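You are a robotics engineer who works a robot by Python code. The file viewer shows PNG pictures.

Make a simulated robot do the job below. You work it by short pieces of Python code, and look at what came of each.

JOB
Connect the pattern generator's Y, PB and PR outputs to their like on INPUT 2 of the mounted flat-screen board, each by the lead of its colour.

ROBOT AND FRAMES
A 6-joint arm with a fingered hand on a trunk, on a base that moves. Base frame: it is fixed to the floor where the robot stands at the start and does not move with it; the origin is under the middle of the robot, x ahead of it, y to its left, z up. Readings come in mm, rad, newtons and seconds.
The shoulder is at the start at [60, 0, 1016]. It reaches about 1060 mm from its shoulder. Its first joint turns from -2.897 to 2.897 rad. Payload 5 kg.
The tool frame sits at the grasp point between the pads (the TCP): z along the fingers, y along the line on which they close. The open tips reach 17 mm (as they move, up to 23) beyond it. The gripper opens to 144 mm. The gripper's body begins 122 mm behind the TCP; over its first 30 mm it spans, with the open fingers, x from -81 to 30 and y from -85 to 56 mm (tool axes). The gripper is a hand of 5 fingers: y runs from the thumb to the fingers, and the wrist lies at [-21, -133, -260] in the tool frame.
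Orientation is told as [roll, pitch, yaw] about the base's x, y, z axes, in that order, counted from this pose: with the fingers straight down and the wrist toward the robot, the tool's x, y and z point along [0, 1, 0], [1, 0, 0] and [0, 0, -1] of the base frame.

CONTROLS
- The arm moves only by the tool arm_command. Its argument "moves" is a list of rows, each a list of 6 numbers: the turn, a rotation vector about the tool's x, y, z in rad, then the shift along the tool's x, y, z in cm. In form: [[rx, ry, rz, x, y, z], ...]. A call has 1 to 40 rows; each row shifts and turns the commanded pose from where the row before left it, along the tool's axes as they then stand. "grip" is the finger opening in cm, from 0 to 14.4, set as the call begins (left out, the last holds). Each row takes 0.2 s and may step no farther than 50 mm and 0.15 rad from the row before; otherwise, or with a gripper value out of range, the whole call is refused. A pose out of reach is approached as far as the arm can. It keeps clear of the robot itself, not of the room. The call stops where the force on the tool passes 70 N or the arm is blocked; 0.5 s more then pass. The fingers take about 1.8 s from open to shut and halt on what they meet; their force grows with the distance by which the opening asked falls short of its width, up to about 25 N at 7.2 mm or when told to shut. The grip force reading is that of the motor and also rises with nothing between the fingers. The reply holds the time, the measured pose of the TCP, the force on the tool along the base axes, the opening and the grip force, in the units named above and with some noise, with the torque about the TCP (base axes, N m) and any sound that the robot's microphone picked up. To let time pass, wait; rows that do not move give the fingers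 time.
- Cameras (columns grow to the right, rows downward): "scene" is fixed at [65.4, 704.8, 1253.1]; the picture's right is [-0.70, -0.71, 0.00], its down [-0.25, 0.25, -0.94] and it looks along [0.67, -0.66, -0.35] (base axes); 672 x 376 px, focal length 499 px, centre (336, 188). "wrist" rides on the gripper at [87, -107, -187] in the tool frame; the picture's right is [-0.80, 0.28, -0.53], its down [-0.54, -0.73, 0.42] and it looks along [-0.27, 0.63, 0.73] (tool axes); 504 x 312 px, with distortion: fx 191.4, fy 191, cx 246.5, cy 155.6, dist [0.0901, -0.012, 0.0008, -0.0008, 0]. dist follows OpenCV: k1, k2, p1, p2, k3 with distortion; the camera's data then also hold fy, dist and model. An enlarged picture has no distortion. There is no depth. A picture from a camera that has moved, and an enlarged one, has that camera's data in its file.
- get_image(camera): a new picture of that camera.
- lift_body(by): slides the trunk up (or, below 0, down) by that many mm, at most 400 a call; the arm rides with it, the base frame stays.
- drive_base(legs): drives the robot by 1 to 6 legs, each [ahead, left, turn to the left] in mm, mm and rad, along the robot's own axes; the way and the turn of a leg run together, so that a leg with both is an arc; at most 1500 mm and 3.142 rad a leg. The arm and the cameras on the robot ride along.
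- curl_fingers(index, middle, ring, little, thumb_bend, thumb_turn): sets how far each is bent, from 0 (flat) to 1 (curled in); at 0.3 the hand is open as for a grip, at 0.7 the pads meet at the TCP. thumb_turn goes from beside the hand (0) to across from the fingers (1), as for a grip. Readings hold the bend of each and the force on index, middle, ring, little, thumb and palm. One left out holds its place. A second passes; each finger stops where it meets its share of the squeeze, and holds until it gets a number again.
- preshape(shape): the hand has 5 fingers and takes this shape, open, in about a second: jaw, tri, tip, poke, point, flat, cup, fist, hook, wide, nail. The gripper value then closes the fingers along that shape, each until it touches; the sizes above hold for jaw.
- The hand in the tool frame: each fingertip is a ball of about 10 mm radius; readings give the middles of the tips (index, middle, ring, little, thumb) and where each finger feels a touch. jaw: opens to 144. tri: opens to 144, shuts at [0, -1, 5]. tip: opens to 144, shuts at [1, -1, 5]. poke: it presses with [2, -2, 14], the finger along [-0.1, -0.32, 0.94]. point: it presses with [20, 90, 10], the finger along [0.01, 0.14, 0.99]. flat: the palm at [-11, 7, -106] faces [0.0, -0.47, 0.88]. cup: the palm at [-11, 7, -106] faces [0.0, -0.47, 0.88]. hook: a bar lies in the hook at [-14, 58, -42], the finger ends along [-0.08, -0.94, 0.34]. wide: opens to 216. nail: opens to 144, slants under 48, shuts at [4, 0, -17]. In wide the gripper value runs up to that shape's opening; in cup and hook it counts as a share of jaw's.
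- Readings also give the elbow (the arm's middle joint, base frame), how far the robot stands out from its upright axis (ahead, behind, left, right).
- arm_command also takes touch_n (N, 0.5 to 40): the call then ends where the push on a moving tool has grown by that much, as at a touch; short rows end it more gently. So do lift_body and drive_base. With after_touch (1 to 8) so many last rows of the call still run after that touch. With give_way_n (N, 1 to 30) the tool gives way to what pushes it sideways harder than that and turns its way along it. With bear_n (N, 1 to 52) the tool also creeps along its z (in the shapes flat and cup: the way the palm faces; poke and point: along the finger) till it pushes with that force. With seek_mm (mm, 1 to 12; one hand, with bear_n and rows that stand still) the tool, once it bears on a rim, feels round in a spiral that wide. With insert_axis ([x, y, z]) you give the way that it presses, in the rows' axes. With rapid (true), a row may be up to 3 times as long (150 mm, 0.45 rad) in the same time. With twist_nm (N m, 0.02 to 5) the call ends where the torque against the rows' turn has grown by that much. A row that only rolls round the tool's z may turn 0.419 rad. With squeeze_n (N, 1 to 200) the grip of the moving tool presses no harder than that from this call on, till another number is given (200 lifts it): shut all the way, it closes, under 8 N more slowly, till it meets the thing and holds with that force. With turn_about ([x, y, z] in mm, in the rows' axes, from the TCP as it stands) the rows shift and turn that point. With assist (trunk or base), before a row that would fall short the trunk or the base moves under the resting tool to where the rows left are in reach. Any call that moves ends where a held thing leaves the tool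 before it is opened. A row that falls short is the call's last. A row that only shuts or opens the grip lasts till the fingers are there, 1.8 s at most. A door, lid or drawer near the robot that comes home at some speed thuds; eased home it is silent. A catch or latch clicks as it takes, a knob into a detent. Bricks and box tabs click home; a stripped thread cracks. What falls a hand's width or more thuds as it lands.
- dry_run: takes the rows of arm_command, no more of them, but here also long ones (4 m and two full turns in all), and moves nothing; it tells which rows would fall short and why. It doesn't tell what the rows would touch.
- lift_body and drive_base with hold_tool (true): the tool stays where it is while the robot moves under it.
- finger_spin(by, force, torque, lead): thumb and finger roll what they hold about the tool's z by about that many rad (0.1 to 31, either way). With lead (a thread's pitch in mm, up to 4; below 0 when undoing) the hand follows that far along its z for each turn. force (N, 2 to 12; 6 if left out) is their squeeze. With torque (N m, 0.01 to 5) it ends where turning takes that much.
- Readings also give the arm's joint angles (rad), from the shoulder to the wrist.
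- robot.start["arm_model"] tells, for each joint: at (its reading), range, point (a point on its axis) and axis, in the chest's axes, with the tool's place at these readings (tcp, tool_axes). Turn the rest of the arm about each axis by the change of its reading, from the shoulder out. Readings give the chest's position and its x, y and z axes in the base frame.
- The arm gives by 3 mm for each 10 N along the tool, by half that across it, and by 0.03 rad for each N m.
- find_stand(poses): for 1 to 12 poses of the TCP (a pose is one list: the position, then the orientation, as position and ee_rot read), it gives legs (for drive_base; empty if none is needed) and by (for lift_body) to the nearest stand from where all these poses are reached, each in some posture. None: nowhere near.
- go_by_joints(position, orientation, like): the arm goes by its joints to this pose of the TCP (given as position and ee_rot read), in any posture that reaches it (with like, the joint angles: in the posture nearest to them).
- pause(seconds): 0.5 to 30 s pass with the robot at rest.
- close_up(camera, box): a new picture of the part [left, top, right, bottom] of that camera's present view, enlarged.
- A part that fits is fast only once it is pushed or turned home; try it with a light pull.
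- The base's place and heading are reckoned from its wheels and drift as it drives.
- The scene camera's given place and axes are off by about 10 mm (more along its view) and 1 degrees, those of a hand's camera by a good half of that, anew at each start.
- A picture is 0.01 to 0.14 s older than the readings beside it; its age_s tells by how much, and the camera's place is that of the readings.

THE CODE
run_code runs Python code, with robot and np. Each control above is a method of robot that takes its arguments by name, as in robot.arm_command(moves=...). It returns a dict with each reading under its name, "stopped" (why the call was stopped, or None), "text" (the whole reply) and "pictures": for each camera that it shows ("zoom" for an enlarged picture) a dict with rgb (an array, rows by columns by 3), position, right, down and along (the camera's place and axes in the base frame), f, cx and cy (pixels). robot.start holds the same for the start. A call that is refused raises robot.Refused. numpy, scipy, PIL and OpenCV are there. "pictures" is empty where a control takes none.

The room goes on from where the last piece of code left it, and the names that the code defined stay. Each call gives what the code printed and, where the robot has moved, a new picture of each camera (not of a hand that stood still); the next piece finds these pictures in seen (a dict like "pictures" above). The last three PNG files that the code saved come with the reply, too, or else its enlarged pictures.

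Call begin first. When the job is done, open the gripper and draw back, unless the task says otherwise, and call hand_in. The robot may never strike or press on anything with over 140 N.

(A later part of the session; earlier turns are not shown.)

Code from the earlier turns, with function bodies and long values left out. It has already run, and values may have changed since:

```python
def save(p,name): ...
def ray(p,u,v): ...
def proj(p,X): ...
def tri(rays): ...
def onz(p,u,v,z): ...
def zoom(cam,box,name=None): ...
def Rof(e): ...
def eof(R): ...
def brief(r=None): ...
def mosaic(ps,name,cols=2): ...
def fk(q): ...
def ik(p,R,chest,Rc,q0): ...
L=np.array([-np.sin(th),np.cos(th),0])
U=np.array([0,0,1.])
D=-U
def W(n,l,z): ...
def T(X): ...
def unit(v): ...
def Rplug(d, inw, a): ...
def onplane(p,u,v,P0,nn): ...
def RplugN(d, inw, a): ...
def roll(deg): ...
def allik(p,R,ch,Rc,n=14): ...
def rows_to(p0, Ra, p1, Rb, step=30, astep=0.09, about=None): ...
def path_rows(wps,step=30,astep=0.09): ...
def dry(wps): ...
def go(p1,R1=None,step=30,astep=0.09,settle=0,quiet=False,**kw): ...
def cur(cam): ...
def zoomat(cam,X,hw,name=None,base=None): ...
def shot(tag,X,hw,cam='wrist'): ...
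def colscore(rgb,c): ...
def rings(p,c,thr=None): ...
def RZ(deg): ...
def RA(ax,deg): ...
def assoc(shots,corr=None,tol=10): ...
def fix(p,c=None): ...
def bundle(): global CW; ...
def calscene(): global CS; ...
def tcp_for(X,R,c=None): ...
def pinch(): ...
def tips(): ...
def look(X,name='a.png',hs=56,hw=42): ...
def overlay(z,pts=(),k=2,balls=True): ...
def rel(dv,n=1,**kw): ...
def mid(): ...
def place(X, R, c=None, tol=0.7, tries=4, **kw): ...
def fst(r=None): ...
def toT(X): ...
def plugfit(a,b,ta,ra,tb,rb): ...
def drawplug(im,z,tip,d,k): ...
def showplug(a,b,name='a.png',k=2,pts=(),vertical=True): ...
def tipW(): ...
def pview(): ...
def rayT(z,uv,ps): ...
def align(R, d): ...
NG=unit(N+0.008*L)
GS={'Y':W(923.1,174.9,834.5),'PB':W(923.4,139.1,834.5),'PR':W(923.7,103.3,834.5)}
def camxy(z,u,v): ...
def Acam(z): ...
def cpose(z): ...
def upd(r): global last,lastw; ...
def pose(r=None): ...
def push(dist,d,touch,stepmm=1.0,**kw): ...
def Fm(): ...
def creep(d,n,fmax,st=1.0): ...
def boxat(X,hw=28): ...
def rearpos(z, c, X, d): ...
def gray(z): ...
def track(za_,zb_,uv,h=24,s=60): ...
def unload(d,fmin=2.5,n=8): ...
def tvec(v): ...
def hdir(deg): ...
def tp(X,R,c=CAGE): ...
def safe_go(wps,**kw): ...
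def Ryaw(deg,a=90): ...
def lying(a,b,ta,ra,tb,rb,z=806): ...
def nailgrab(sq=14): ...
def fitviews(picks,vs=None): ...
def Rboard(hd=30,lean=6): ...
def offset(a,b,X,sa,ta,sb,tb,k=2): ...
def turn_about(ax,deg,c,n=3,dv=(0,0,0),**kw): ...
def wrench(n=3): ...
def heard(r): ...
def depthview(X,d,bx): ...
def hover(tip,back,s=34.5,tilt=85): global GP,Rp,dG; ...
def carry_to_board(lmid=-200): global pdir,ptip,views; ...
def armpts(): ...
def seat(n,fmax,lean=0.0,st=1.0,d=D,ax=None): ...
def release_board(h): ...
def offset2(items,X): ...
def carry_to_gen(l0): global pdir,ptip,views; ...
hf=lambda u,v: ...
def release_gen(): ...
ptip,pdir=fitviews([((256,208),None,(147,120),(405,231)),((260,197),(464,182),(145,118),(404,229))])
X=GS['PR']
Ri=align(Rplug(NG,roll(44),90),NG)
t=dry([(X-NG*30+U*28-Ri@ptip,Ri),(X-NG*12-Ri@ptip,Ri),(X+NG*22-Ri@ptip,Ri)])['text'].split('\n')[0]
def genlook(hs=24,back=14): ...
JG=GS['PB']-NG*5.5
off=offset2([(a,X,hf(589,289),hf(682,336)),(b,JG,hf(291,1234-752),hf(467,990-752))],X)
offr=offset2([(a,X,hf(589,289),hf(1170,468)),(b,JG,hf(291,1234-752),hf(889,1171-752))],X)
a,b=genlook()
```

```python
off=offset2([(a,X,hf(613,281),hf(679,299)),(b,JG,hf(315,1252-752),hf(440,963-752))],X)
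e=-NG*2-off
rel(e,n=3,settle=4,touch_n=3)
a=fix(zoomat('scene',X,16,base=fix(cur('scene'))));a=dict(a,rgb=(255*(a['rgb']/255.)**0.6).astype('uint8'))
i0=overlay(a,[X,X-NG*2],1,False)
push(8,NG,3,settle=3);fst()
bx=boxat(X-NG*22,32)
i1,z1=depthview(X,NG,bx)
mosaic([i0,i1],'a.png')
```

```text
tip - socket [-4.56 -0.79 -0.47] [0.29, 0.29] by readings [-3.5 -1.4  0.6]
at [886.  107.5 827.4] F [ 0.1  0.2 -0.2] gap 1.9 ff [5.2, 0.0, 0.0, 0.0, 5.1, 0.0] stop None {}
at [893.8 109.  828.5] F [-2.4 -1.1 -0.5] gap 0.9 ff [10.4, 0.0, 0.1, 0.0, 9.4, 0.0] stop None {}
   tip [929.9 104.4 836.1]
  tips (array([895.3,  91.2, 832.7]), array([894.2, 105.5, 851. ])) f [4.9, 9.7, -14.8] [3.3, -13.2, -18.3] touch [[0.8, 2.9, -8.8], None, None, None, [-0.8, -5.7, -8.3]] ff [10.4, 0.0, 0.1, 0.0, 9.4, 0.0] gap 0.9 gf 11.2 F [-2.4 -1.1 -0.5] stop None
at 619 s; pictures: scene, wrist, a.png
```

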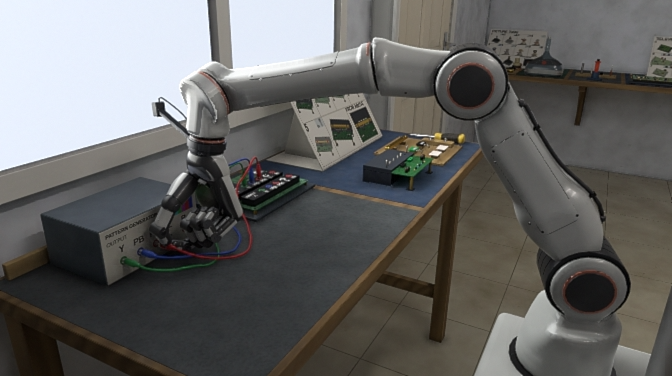

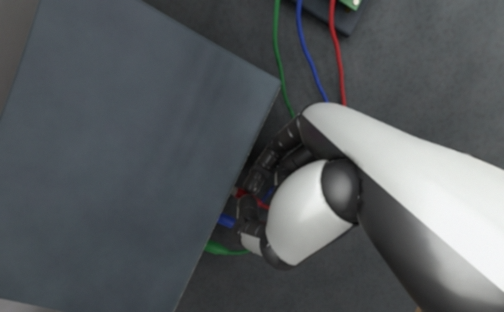

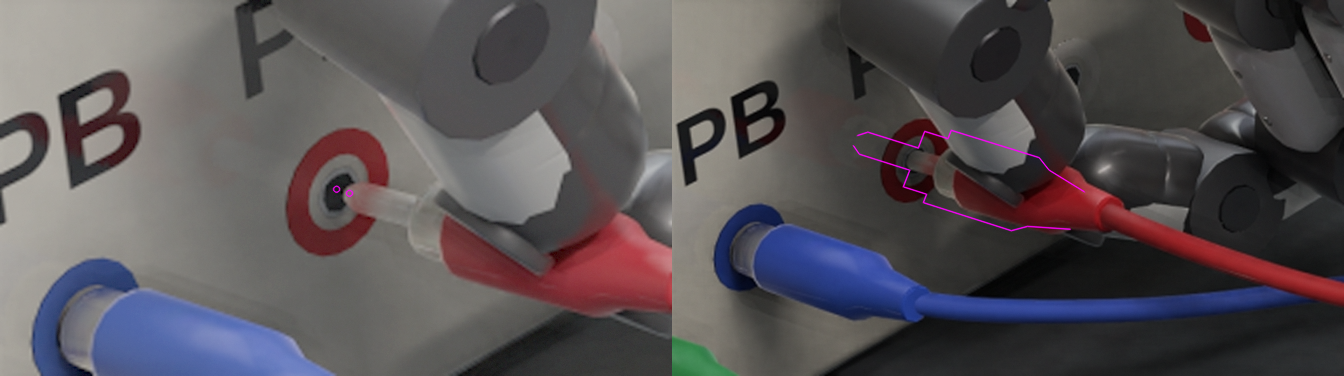

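```python
seat(6,5.5,d=NG-L*0.15+D*0.2)
rel(-NG*1.5,n=1,settle=2)
upd(robot.arm_command(moves=[[0]*6]*3,grip=0,squeeze_n=4))
upd(robot.arm_command(moves=[[0]*6]*6,grip=2.1,squeeze_n=200));fst()
R=pose()[1];zt=unit(R[:,2]-NG*(R[:,2]@NG))
rel(-NG*13+zt*4,n=6,settle=3,touch_n=3)
a,b=look(X-NG*30,hs=26,hw=45)
a=dict(a,rgb=(255*(a['rgb']/255.)**0.6).astype('uint8'));b=dict(b,rgb=(255*(b['rgb']/255.)**0.7).astype('uint8'))
mosaic([overlay(a,[X],2),overlay(b,[X],2)],'a.png',1)
```

```text
tip [930.6 103.2 835. ] F [-4.1 -1.3 -0.5] Tq 0.05 camz 1043.5 ff 11.1 9.6 x 5.2 3.3 tz -9.8 -10.0 gap 1.4  []
tip [933.  101.9 836. ] F [-4.2 -0.9 -0.4] Tq 0.08 camz 1044.6 ff 11.1 10.2 x 5.2 1.1 tz -9.8 -9.5 gap 1.6  []
tip [933.5 101.8 835.3] F [-3.8 -0.9 -0.6] Tq 0.09 camz 1043.9 ff 10.5 9.3 x 5.3 1.1 tz -9.6 -10.3 gap 1.5  []
tip [933.6 101.8 835.3] F [-3.6 -0.6 -0. ] Tq 0.06 camz 1043.9 ff 10.5 9.4 x 5.3 2.6 tz -9.7 -10.7 gap 1.5  []
tip [933.7 101.9 835.4] F [-3.6 -0.9 -0.1] Tq 0.05 camz 1044.0 ff 10.1 9.5 x 5.3 2.6 tz -10.1 -10.6 gap 1.5  []
tip [936.  103.3 835.4] F [-5.9 -0.3 -1. ] Tq 0.07 camz 1043.9 ff 10.0 9.5 x 5.3 2.6 tz -10.7 -10.9 gap 1.5  []
at [899.7 107.5 827.7] F [-4.   0.7 -0. ] gap 1.5 ff [9.8, 0.0, 0.0, 0.0, 9.8, 0.0] stop None {}
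  tips (array([899.9,  81.9, 825. ]), array([900.2, 111.9, 855.6])) f [4.0, 20.4, -15.7] [2.6, -22.5, -17.1] touch None ff [0.0, 0.1, 0.0, 0.1, 0.1, 0.1] gap 21.8 gf 0.0 F [-0.3 -0.1 -0.2] stop None
at [885.6 109.4 824.5] F [-0.2  0.4  0.1] gap 21.8 ff [0.1, 0.0, 0.1, 0.0, 0.1, 0.0] stop None {}
at 630 s; pictures: scene, wrist, a.png
```

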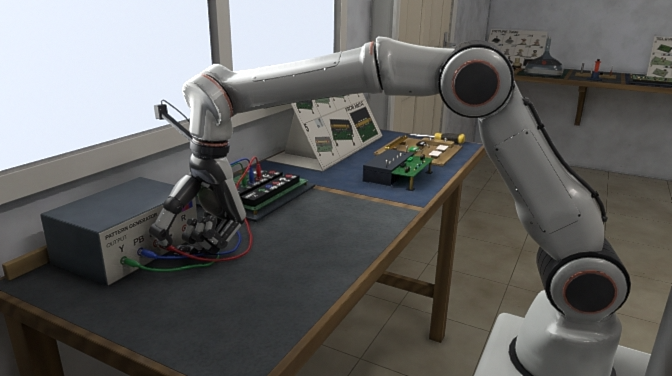

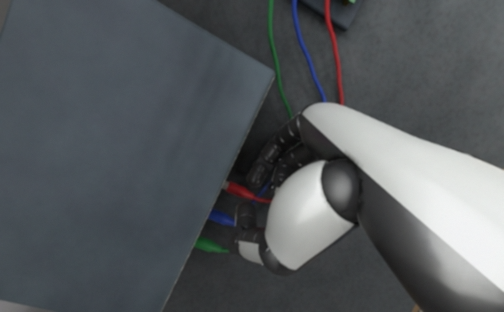

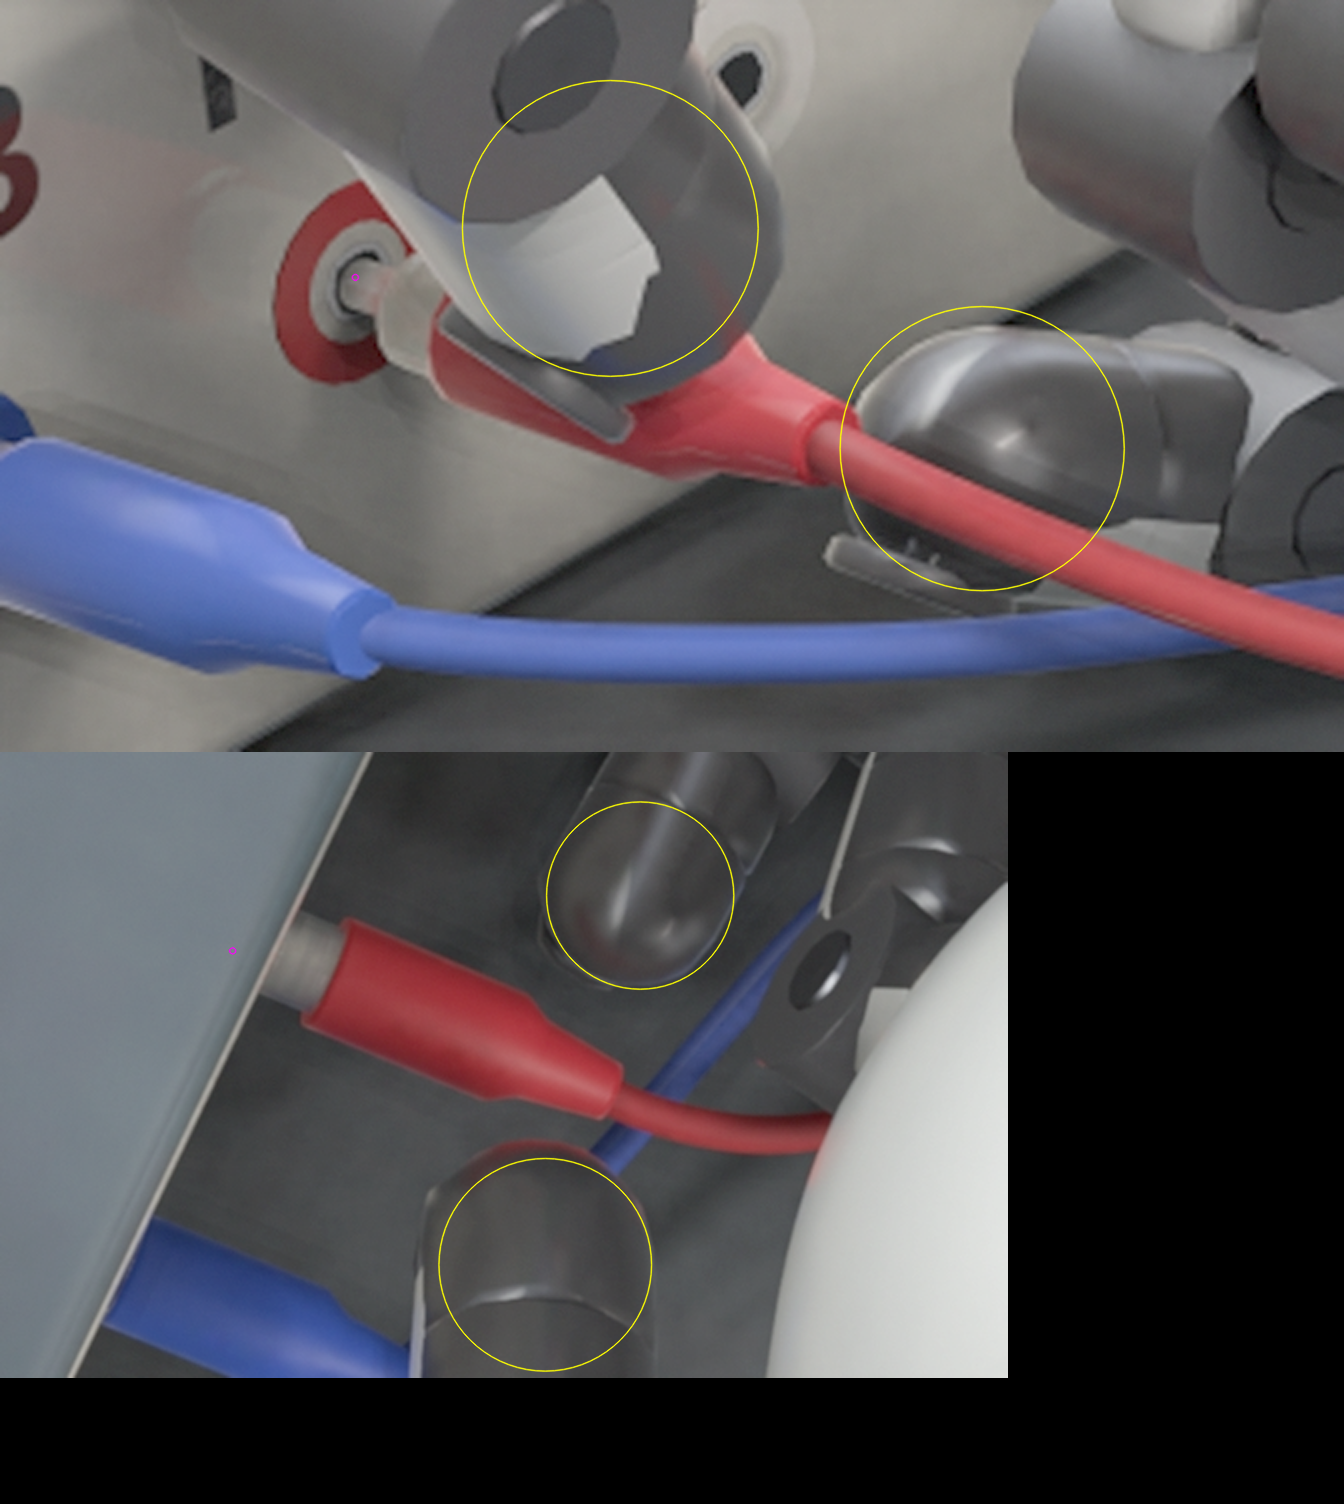

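```python
rear,e=tri([ray(a,*hf(830,442)),ray(b,*hf(613,1092-752))]);print(T(rear-X),e)
pm=offset2([(a,rear,hf(830,442),hf(805,356)),(b,rear,hf(613,1092-752),hf(592,1066-752))],rear)
R=pose()[1];axp=unit(X-rear)
want=axp*6.0-zt*1.5
mv=want-pm;print('move',T(mv),'in tool',R.T@mv)
if np.linalg.norm(mv)<9:
    rel(mv,n=3,settle=3,touch_n=3)
    upd(robot.arm_command(moves=[[0]*6]*6,grip=0,squeeze_n=6));fst()
    upd(robot.arm_command(moves=[[0]*6]*5,grip=0,squeeze_n=13));fst()
a,b=look(X-NG*30,hs=26,hw=45)
mosaic([a,b],'a.png')
```

```text
[-42.437  -1.95   -2.616] [0.25, 0.25]
tip - socket [ 4.49 -2.73  4.21] [0.01, 0.01] by readings [40.5  3.7  0.2]
move [ 1.501  1.975 -2.757] in tool [0.894 0.43  3.574]
at [886.5 112.5 824. ] F [-0.6 -1.6  2.3] gap 22.0 ff [0.0, 0.0, 0.0, 0.0, 0.0, 0.0] stop stopped in row 6: the force on the tool changed by as much as was asked; the commanded pose now lies on the row's line, as far along as the tool got {}
  tips (array([888.8,  92.7, 827.8]), array([887.5, 109.2, 846.6])) f [5.0, 11.8, -15.8] [2.8, -13.0, -18.2] touch [[7.7, 6.2, -13.1], None, None, None, [5.7, -5.4, -13.5]] ff [3.5, 0.0, 0.0, 0.1, 2.7, 0.0] gap 4.0 gf 5.0 F [-0.8 -0.4  0.1] stop None
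  tips (array([888.7,  92.6, 827.8]), array([887.6, 109. , 846.5])) f [5.0, 11.8, -15.8] [3.0, -12.9, -18.2] touch [[6.9, 5.6, -12.5], None, None, None, [6.7, -4.3, -14.4]] ff [4.5, 0.0, 0.0, 0.0, 3.9, 0.1] gap 3.3 gf 4.6 F [-2.5 -0.3  0.1] stop None
at 636 s; pictures: scene, wrist, a.png
```

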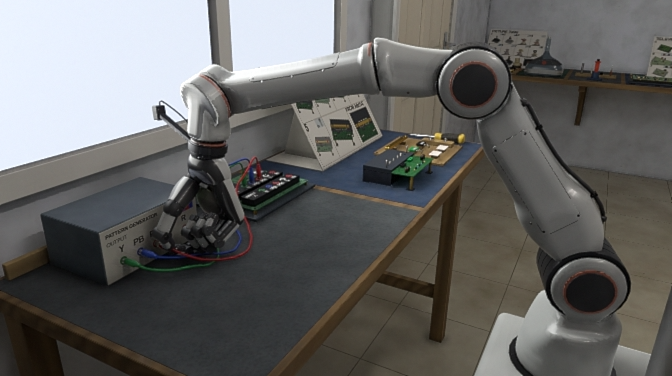

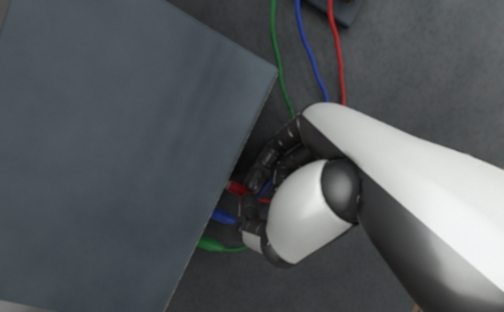

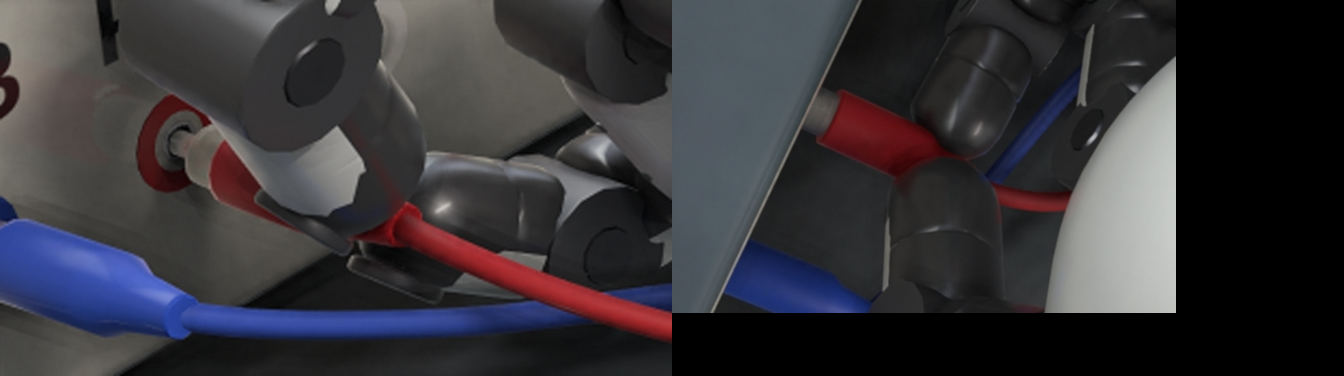

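```python
rel(U*2+L*0.5,n=2,settle=2)
s=seat(16,18,d=NG);fst()
i1,z1=depthview(X,NG,bx)
a,b=look(X-NG*30,hs=26,hw=45)
mosaic([i1,b],'a.png')
```

```text
at [887.8 112.8 825.7] F [-4.2 -0.3 -0.5] gap 3.4 ff [5.2, 0.1, 0.1, 0.0, 4.0, 0.1] stop None {}
tip [924.  108.5 833. ] F [-4.3 -0.7 -0.6] Tq 0.05 camz 1041.4 ff 5.2 3.8 x 5.0 3.0 tz -12.7 -14.1 gap 3.4  []
tip [924.1 108.6 833. ] F [-6.  -0.7 -0.6] Tq 0.07 camz 1041.5 ff 5.7 3.7 x 5.0 3.0 tz -12.4 -14.2 gap 3.4  []
tip [925.7 107.7 832.6] F [-6.9 -0.6 -0.6] Tq 0.08 camz 1041.0 ff 5.6 4.3 x 5.0 2.0 tz -13.2 -13.6 gap 3.4  []
tip [926.  107.8 832.7] F [-7.5 -0.9 -0.5] Tq 0.09 camz 1041.1 ff 5.8 4.3 x 5.0 2.0 tz -12.9 -13.6 gap 3.4  []
tip [926.4 108.4 831.8] F [-8.2 -1.6 -0.1] Tq 0.13 camz 1040.1 ff 6.0 5.0 x 5.4 2.0 tz -12.6 -13.7 gap 3.6  []
tip [928.2 108.  833.5] F [-7.8 -2.8  0.2] Tq 0.1 camz 1042.1 ff 6.7 4.9 x 4.1 2.5 tz -13.8 -13.5 gap 4.0  []
tip [928.2 108.2 835.1] F [-6.  -2.3  0.3] Tq 0.13 camz 1043.5 ff 5.8 4.9 x 4.1 2.5 tz -13.4 -14.2 gap 4.0  []
tip [930.  108.6 834.1] F [-5.3 -2.8  0.2] Tq 0.11 camz 1042.6 ff 6.0 4.8 x 4.1 2.5 tz -12.6 -13.3 gap 4.0  []
tip [930.9 106.9 834.7] F [-5.2 -3.6  0.2] Tq 0.11 camz 1043.1 ff 10.8 8.3 x 5.2 3.3 tz -12.9 -11.8 gap 3.7  []
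tip [931.2 106.8 835.1] F [-6.9 -2.9 -0.6] Tq 0.12 camz 1043.5 ff 12.9 10.1 x 5.2 2.6 tz -12.7 -11.3 gap 3.6  []
tip [932.3 107.7 833.7] F [-10.   -3.8  -0.1] Tq 0.12 camz 1042.1 ff 13.6 10.3 x 5.2 2.3 tz -11.9 -11.2 gap 3.8  []
tip [932.5 107.8 833.5] F [-10.4  -3.3   0.3] Tq 0.15 camz 1041.9 ff 13.9 10.5 x 5.2 2.3 tz -11.6 -11.1 gap 3.8  []
tip [933.4 106.6 833.6] F [-10.6  -3.5   0.1] Tq 0.16 camz 1042.0 ff 14.5 11.4 x 5.2 2.3 tz -11.9 -11.3 gap 3.8  []
tip [934.7 108.2 832.8] F [-10.7  -4.7  -0.3] Tq 0.16 camz 1041.1 ff 15.0 11.4 x 5.5 2.3 tz -12.7 -12.0 gap 3.8  []
tip [935.3 107.6 833.8] F [-11.5  -5.1  -0.5] Tq 0.17 camz 1042.2 ff 16.1 10.3 x 5.5 2.3 tz -12.2 -12.5 gap 3.8  []
tip [936.6 107.7 833.2] F [-11.8  -5.5  -1. ] Tq 0.22 camz 1041.5 ff 16.8 9.9 x 5.5 2.3 tz -12.4 -12.0 gap 3.8  []
  tips (array([902.3,  91.3, 828.7]), array([900. , 107.5, 847.8])) f [5.5, 13.0, -15.9] [2.3, -11.7, -18.9] touch [[3.3, 6.3, -12.4], None, None, None, [-0.9, -3.0, -12.0]] ff [16.8, 0.0, 0.1, 0.0, 9.9, 0.0] gap 3.8 gf 13.1 F [-11.8  -5.5  -1. ] stop None
at 651 s; pictures: scene, wrist, a.png
```

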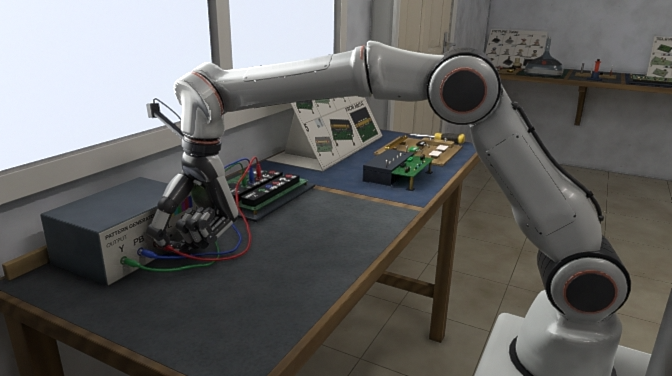

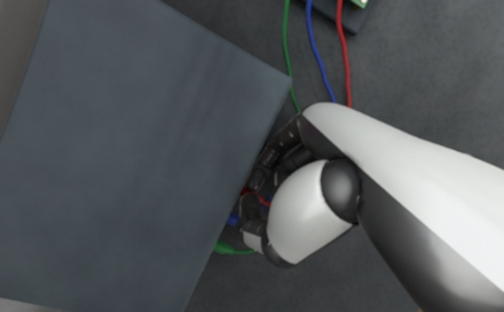

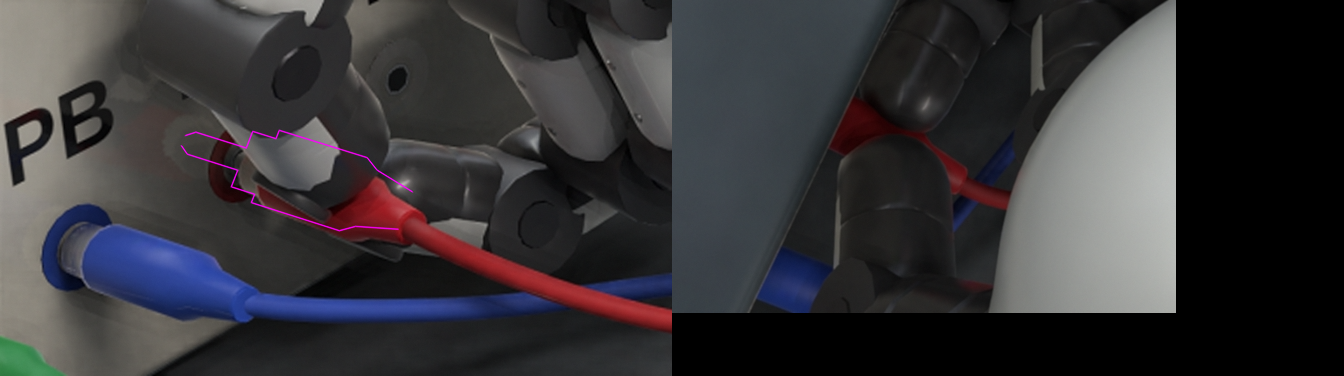

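```python
seat(3,18,d=-L+NG*0.1)
upd(robot.arm_command(moves=[[0]*6]*4,grip=0,squeeze_n=16));fst()
s=seat(10,18,d=NG-L*0.08);fst()
i1,z1=depthview(X,NG,bx)
a,b=look(X-NG*30,hs=26,hw=45)
mosaic([i1,b],'a.png')
```

```text
tip [936.9 107.1 832.7] F [-10.9  -3.6  -0.1] Tq 0.15 camz 1041.0 ff 15.3 10.6 x 5.0 2.3 tz -12.3 -12.3 gap 3.8  []
tip [936.6 107.1 833.7] F [-10.8  -2.6   0.2] Tq 0.19 camz 1042.0 ff 14.8 11.0 x 5.0 2.3 tz -12.5 -12.5 gap 3.8  []
tip [937.6 106.9 833.7] F [-10.6  -1.9  -0.2] Tq 0.19 camz 1042.0 ff 14.7 11.4 x 5.0 2.3 tz -11.9 -10.8 gap 3.6  []
  tips (array([902.9,  91.1, 829.5]), array([900.3, 107.1, 847.3])) f [5.0, 12.3, -15.7] [1.5, -11.4, -18.0] touch [[2.3, 6.3, -11.9], None, None, None, [-1.1, -3.1, -12.5]] ff [16.2, 0.0, 0.1, 0.0, 13.2, 0.0] gap 3.2 gf 15.8 F [-10.8  -2.    0.1] stop None
tip [938.2 105.9 834.8] F [-11.5  -1.8   0.2] Tq 0.17 camz 1043.1 ff 16.7 13.2 x 5.0 1.5 tz -12.7 -12.4 gap 3.1  []
tip [939.8 105.5 832.9] F [-8.7 -1.2  0.4] Tq 0.13 camz 1041.3 ff 17.3 13.8 x 5.0 1.5 tz -12.2 -12.0 gap 3.1  []
tip [941.8 105.7 832.6] F [-9.4 -1.   0.3] Tq 0.13 camz 1041.1 ff 17.2 13.9 x 5.0 1.5 tz -12.2 -12.6 gap 3.1  ['heard: snap']
  tips (array([907.2,  90. , 828.4]), array([904.5, 106. , 846.2])) f [5.0, 12.3, -15.7] [1.5, -11.4, -18.0] touch [[2.3, 5.0, -12.2], None, None, None, [1.8, -2.7, -12.6]] ff [17.2, 0.1, 0.0, 0.0, 13.9, 0.1] gap 3.1 gf 16.1 F [-9.4 -1.   0.3] stop None
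at 658 s; pictures: scene, wrist, a.png
```

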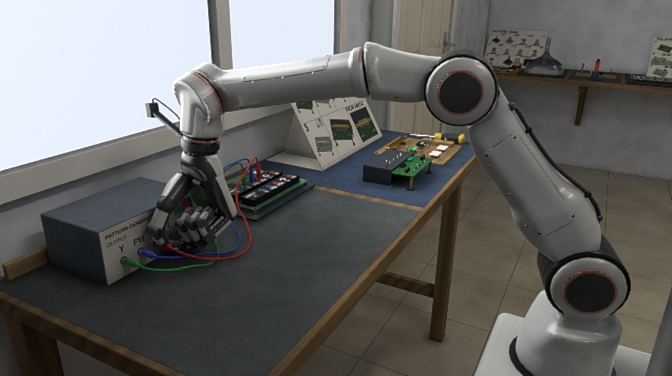

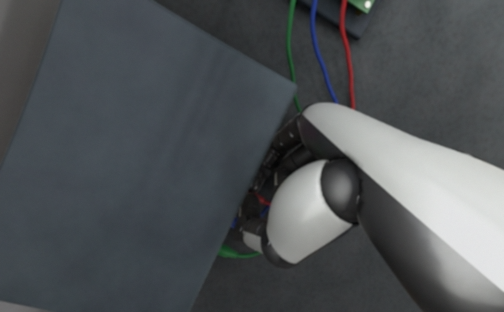

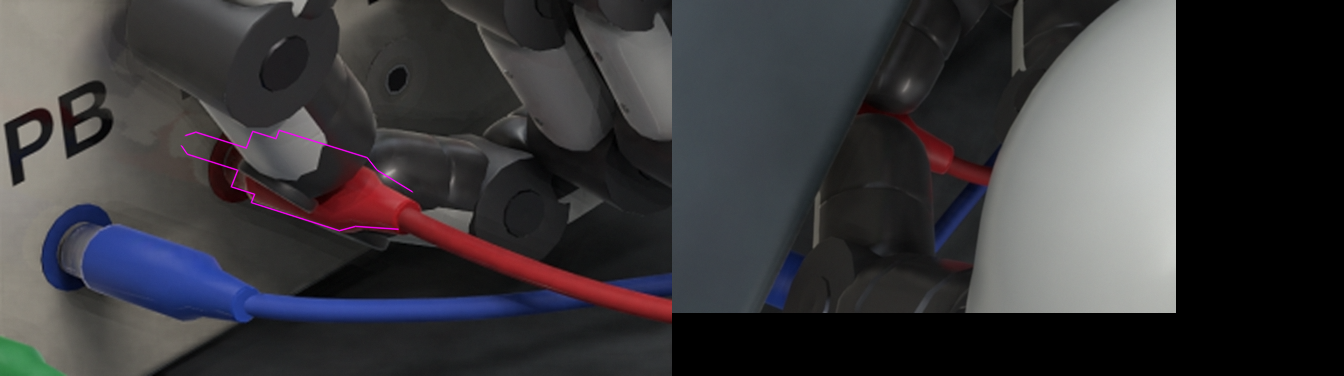

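```python
r=robot.pause(seconds=0.5)
print(r['text'])
```

```text
time_s: 658.1
position: [830.9, 376.7, 825.7]
ee_rot: [0.129, 0.767, -1.34]
wrist_force: [-8.4, -3.4, 0.3]
mean force: [-8.09, -3.75, 0.44]
torque: [0.02, -0.05, -0.09]
finger_gap: 3.1
grip_force: 16.4
shape: nail
bend: [0.74, 1.0, 1.0, 1.0, 0.56, 1.0]
finger forces: [17.2, 0.2, 0.0, 0.1, 14.0, 0.0]
fingertips: [[5.0, 12.3, -15.7], [-12.5, -4.6, -83.9], [-36.0, -6.1, -93.6], [-53.6, -8.4, -100.2], [1.5, -11.4, -18.0]]
touch: [[2.4, 4.8, -12.0], -, -, -, [1.9, -2.7, -12.6]]
joint angles: [-0.274, 0.545, 0.0, 1.204, -0.353, 1.491, 1.548]
elbow: [452.2, 60.6, 1137.6]
trunk travel left (down, up): [-264.0, 326.0]
robot x, y, heading: [211.5, -79.4, 0.302]
stands out: [798.0, 319.0, 319.0, 319.0]
chest position: [212.9, -76.2, 854.5]
chest axes: [[0.9543, 0.299, -0.0008], [-0.299, 0.9543, -0.0009], [0.0005, 0.0011, 1.0]]
at 658 s; pictures: scene, wrist
```

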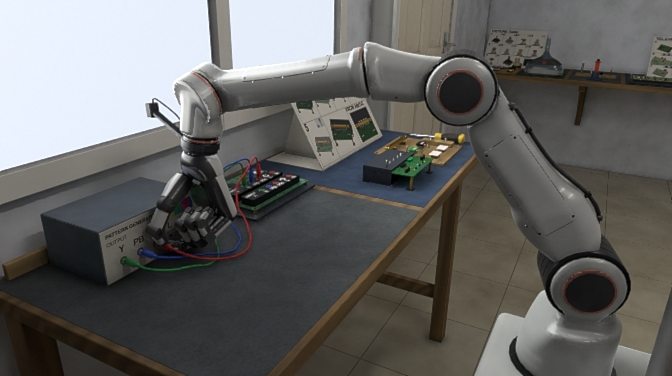

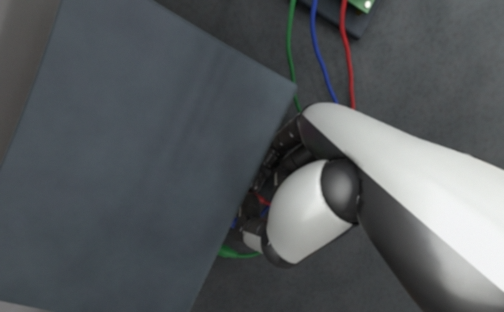

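```python
release_gen()
print(T(pose()[0]))
zoom('scene',[90,185,270,300],'a.png')
```

```text
at [905.4 110.4 826.5] F [-2.8 -0.9 -0.1] gap 3.1 ff [17.7, 0.0, 0.1, 0.0, 14.0, 0.0] stop None {}
  tips (array([903.9,  83.7, 821.4]), array([905.3, 115.9, 855.9])) f [3.2, 22.9, -15.4] [2.8, -24.2, -17.9] touch None ff [0.1, 0.0, 0.1, 0.0, 0.0, 0.1] gap 24.1 gf 0.0 F [-0.5 -0.4 -0.1] stop None
at [897.7 108.7 828.7] F [-0.8 -0.5  0.7] gap 24.1 ff [0.1, 0.0, 0.1, 0.1, 0.0, 0.0] stop None {}
at [884.7  94.2 842.7] F [ 0.2  1.2 -0.6] gap 24.1 ff [0.0, 0.0, 0.1, 0.1, 0.0, 0.1] stop None {}
at [859.8  92.  888.3] F [-0.4  0.  -0.6] gap 24.1 ff [0.0, 0.0, 0.0, 0.0, 0.1, 0.0] stop None {}
at [834.5  91.7 906.7] F [-0.1 -0.3  0.1] gap 24.1 ff [0.0, 0.0, 0.1, 0.0, 0.0, 0.1] stop None {}
[834.53   91.698 906.711]
at 668 s; pictures: scene, wrist, a.png
```

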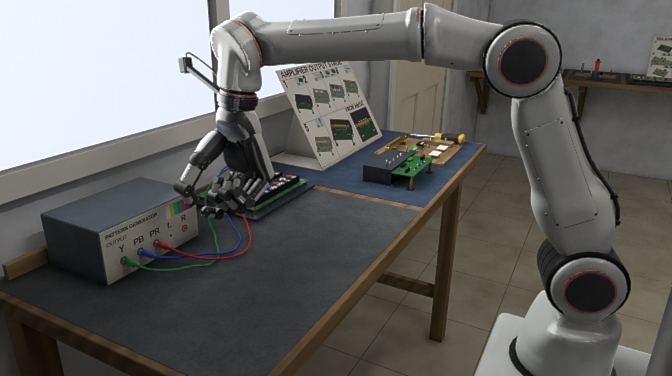

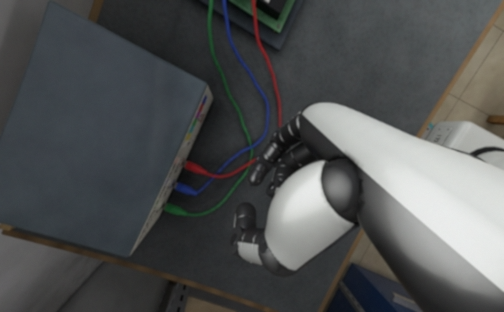

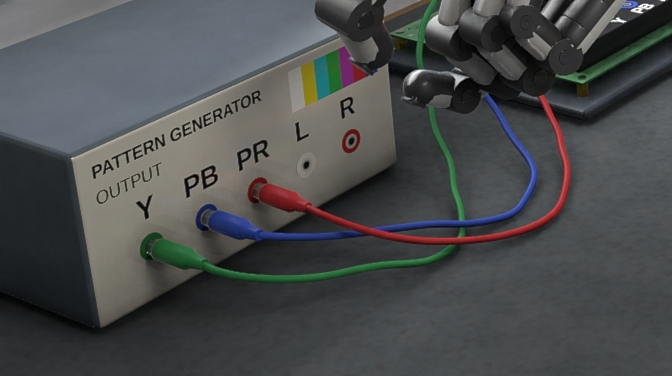

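```python
rel(U*60,n=3,settle=1)
safe_go([(W(720,0,1020),Ryaw(50,85))])
upd(robot.pause(seconds=3))
print(T(pose()[0]))
zoom('scene',[105,220,185,280],'a.png')
zoom('scene',[190,140,320,230],'b.png')
```

```text
at [833.9  95.8 966.7] F [0.1 0.1 0. ] gap 24.1 ff [0.0, 0.1, 0.0, 0.0, 0.0, 0.0] stop None {}
at [ 720.2   -2.1 1021.1] err 2.4 aerr 0.005 F [-1.4 -0.1 -0.2] gap 24.1 q [-0.49 -0.14  1.64 -1.05  1.59  0.79] stop None
[ 719.313   -3.443 1021.509]
at 676 s; pictures: scene, wrist, a.png, b.png
```

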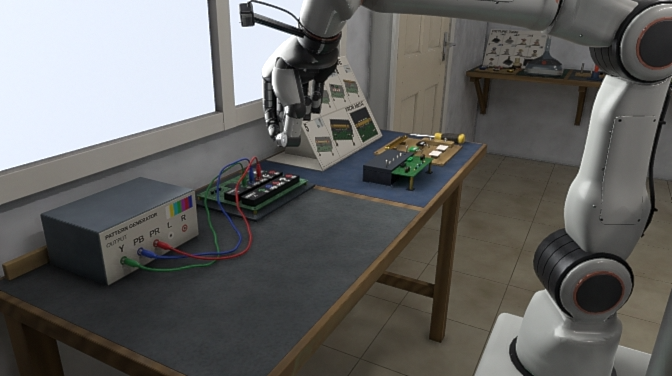

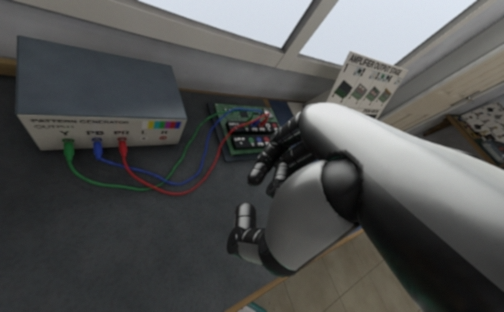

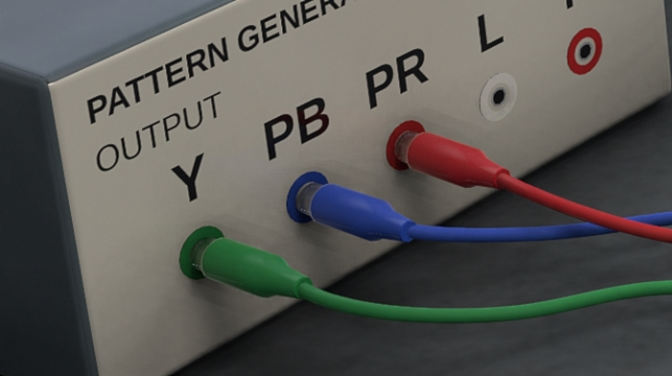

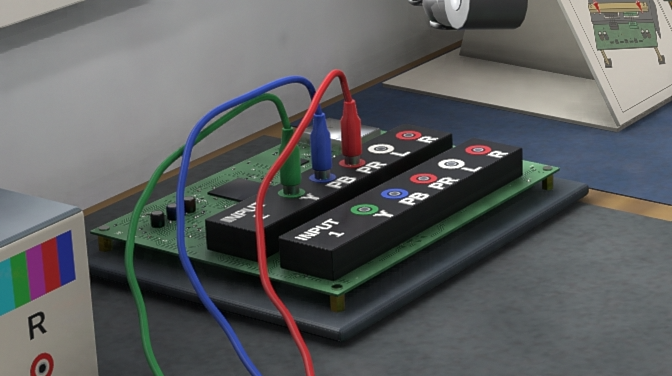

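```python
zoom('scene',[114,234,176,269],'a.png')
zoom('scene',[222,160,284,195],'b.png')
zoom('wrist',[50,120,150,182],'c.png')
```

```text
at 676 s; pictures: a.png, b.png, c.png
```

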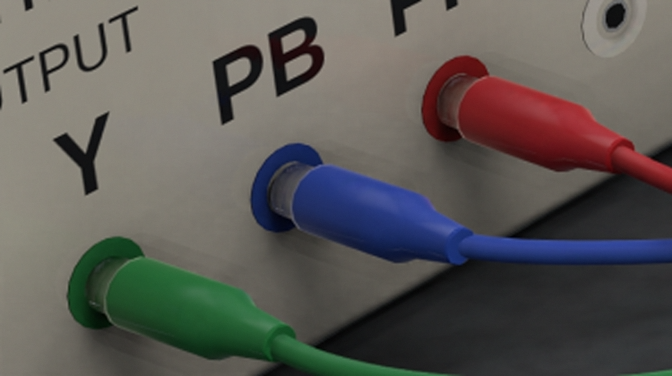

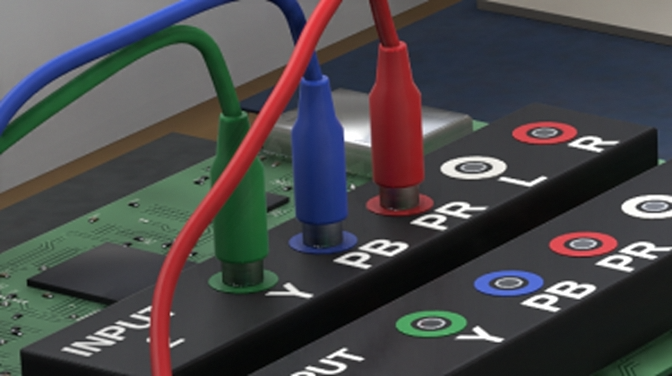

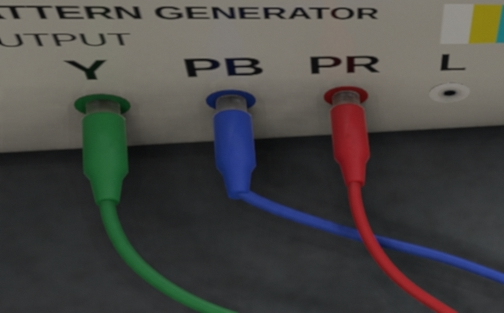

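```python
r=upd(robot.arm_command(moves=[[0]*6]*6,grip=8))
r=upd(robot.pause(seconds=3))
print(r['text'])
zoom('scene',[90,140,320,290],'a.png')
```

```text
time_s: 681.1
position: [688.7, 211.6, 1022.0]
ee_rot: [0.089, 0.0, -0.395]
wrist_force: [0.2, -0.3, -0.1]
mean force: [0.12, 0.06, -0.08]
torque: [0.0, -0.03, -0.01]
finger_gap: 79.0
grip_force: 0.0
shape: nail
bend: [0.47, 0.93, 0.95, 0.96, 0.48, 1.0]
finger forces: [0.1, 0.1, 0.1, 0.0, 0.1, 0.1]
fingertips: [[-0.9, 50.4, 6.0], [-13.3, -5.7, -67.3], [-36.2, -9.8, -78.8], [-50.7, -11.6, -88.0], [0.4, -50.9, 4.2]]
joint angles: [-0.485, -0.14, 0.0, 1.637, -1.049, 1.592, 0.791]
elbow: [262.2, -66.6, 1213.4]
trunk travel left (down, up): [-264.0, 326.0]
robot x, y, heading: [211.6, -79.4, 0.302]
stands out: [608.0, 319.0, 319.0, 319.0]
chest position: [212.7, -76.3, 854.5]
chest axes: [[0.9543, 0.299, -0.0005], [-0.299, 0.9543, -0.0007], [0.0002, 0.0009, 1.0]]
at 681 s; pictures: scene, wrist, a.png
```

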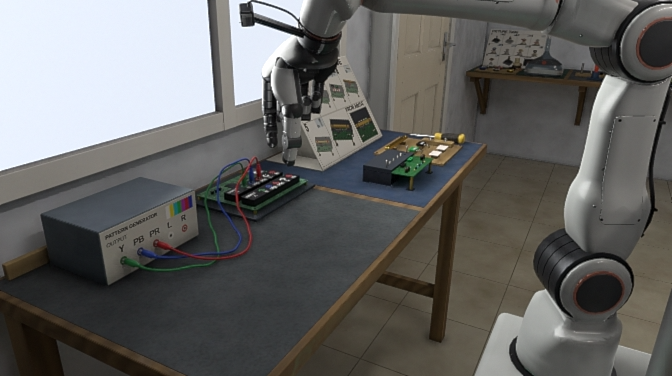

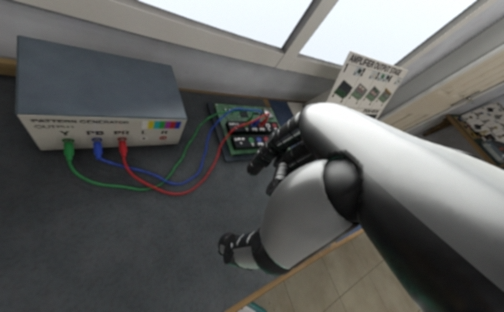

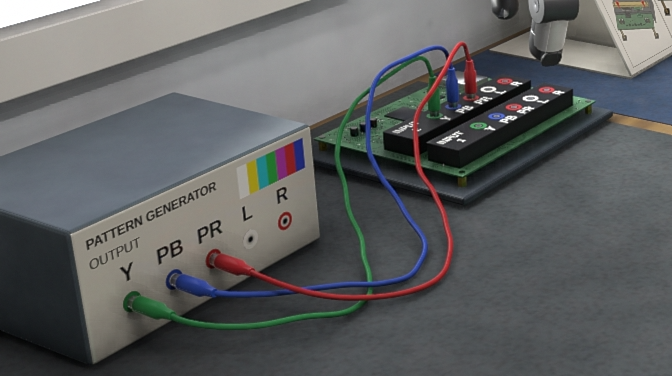

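Request:
hand_in()

```text
Handed in.
```

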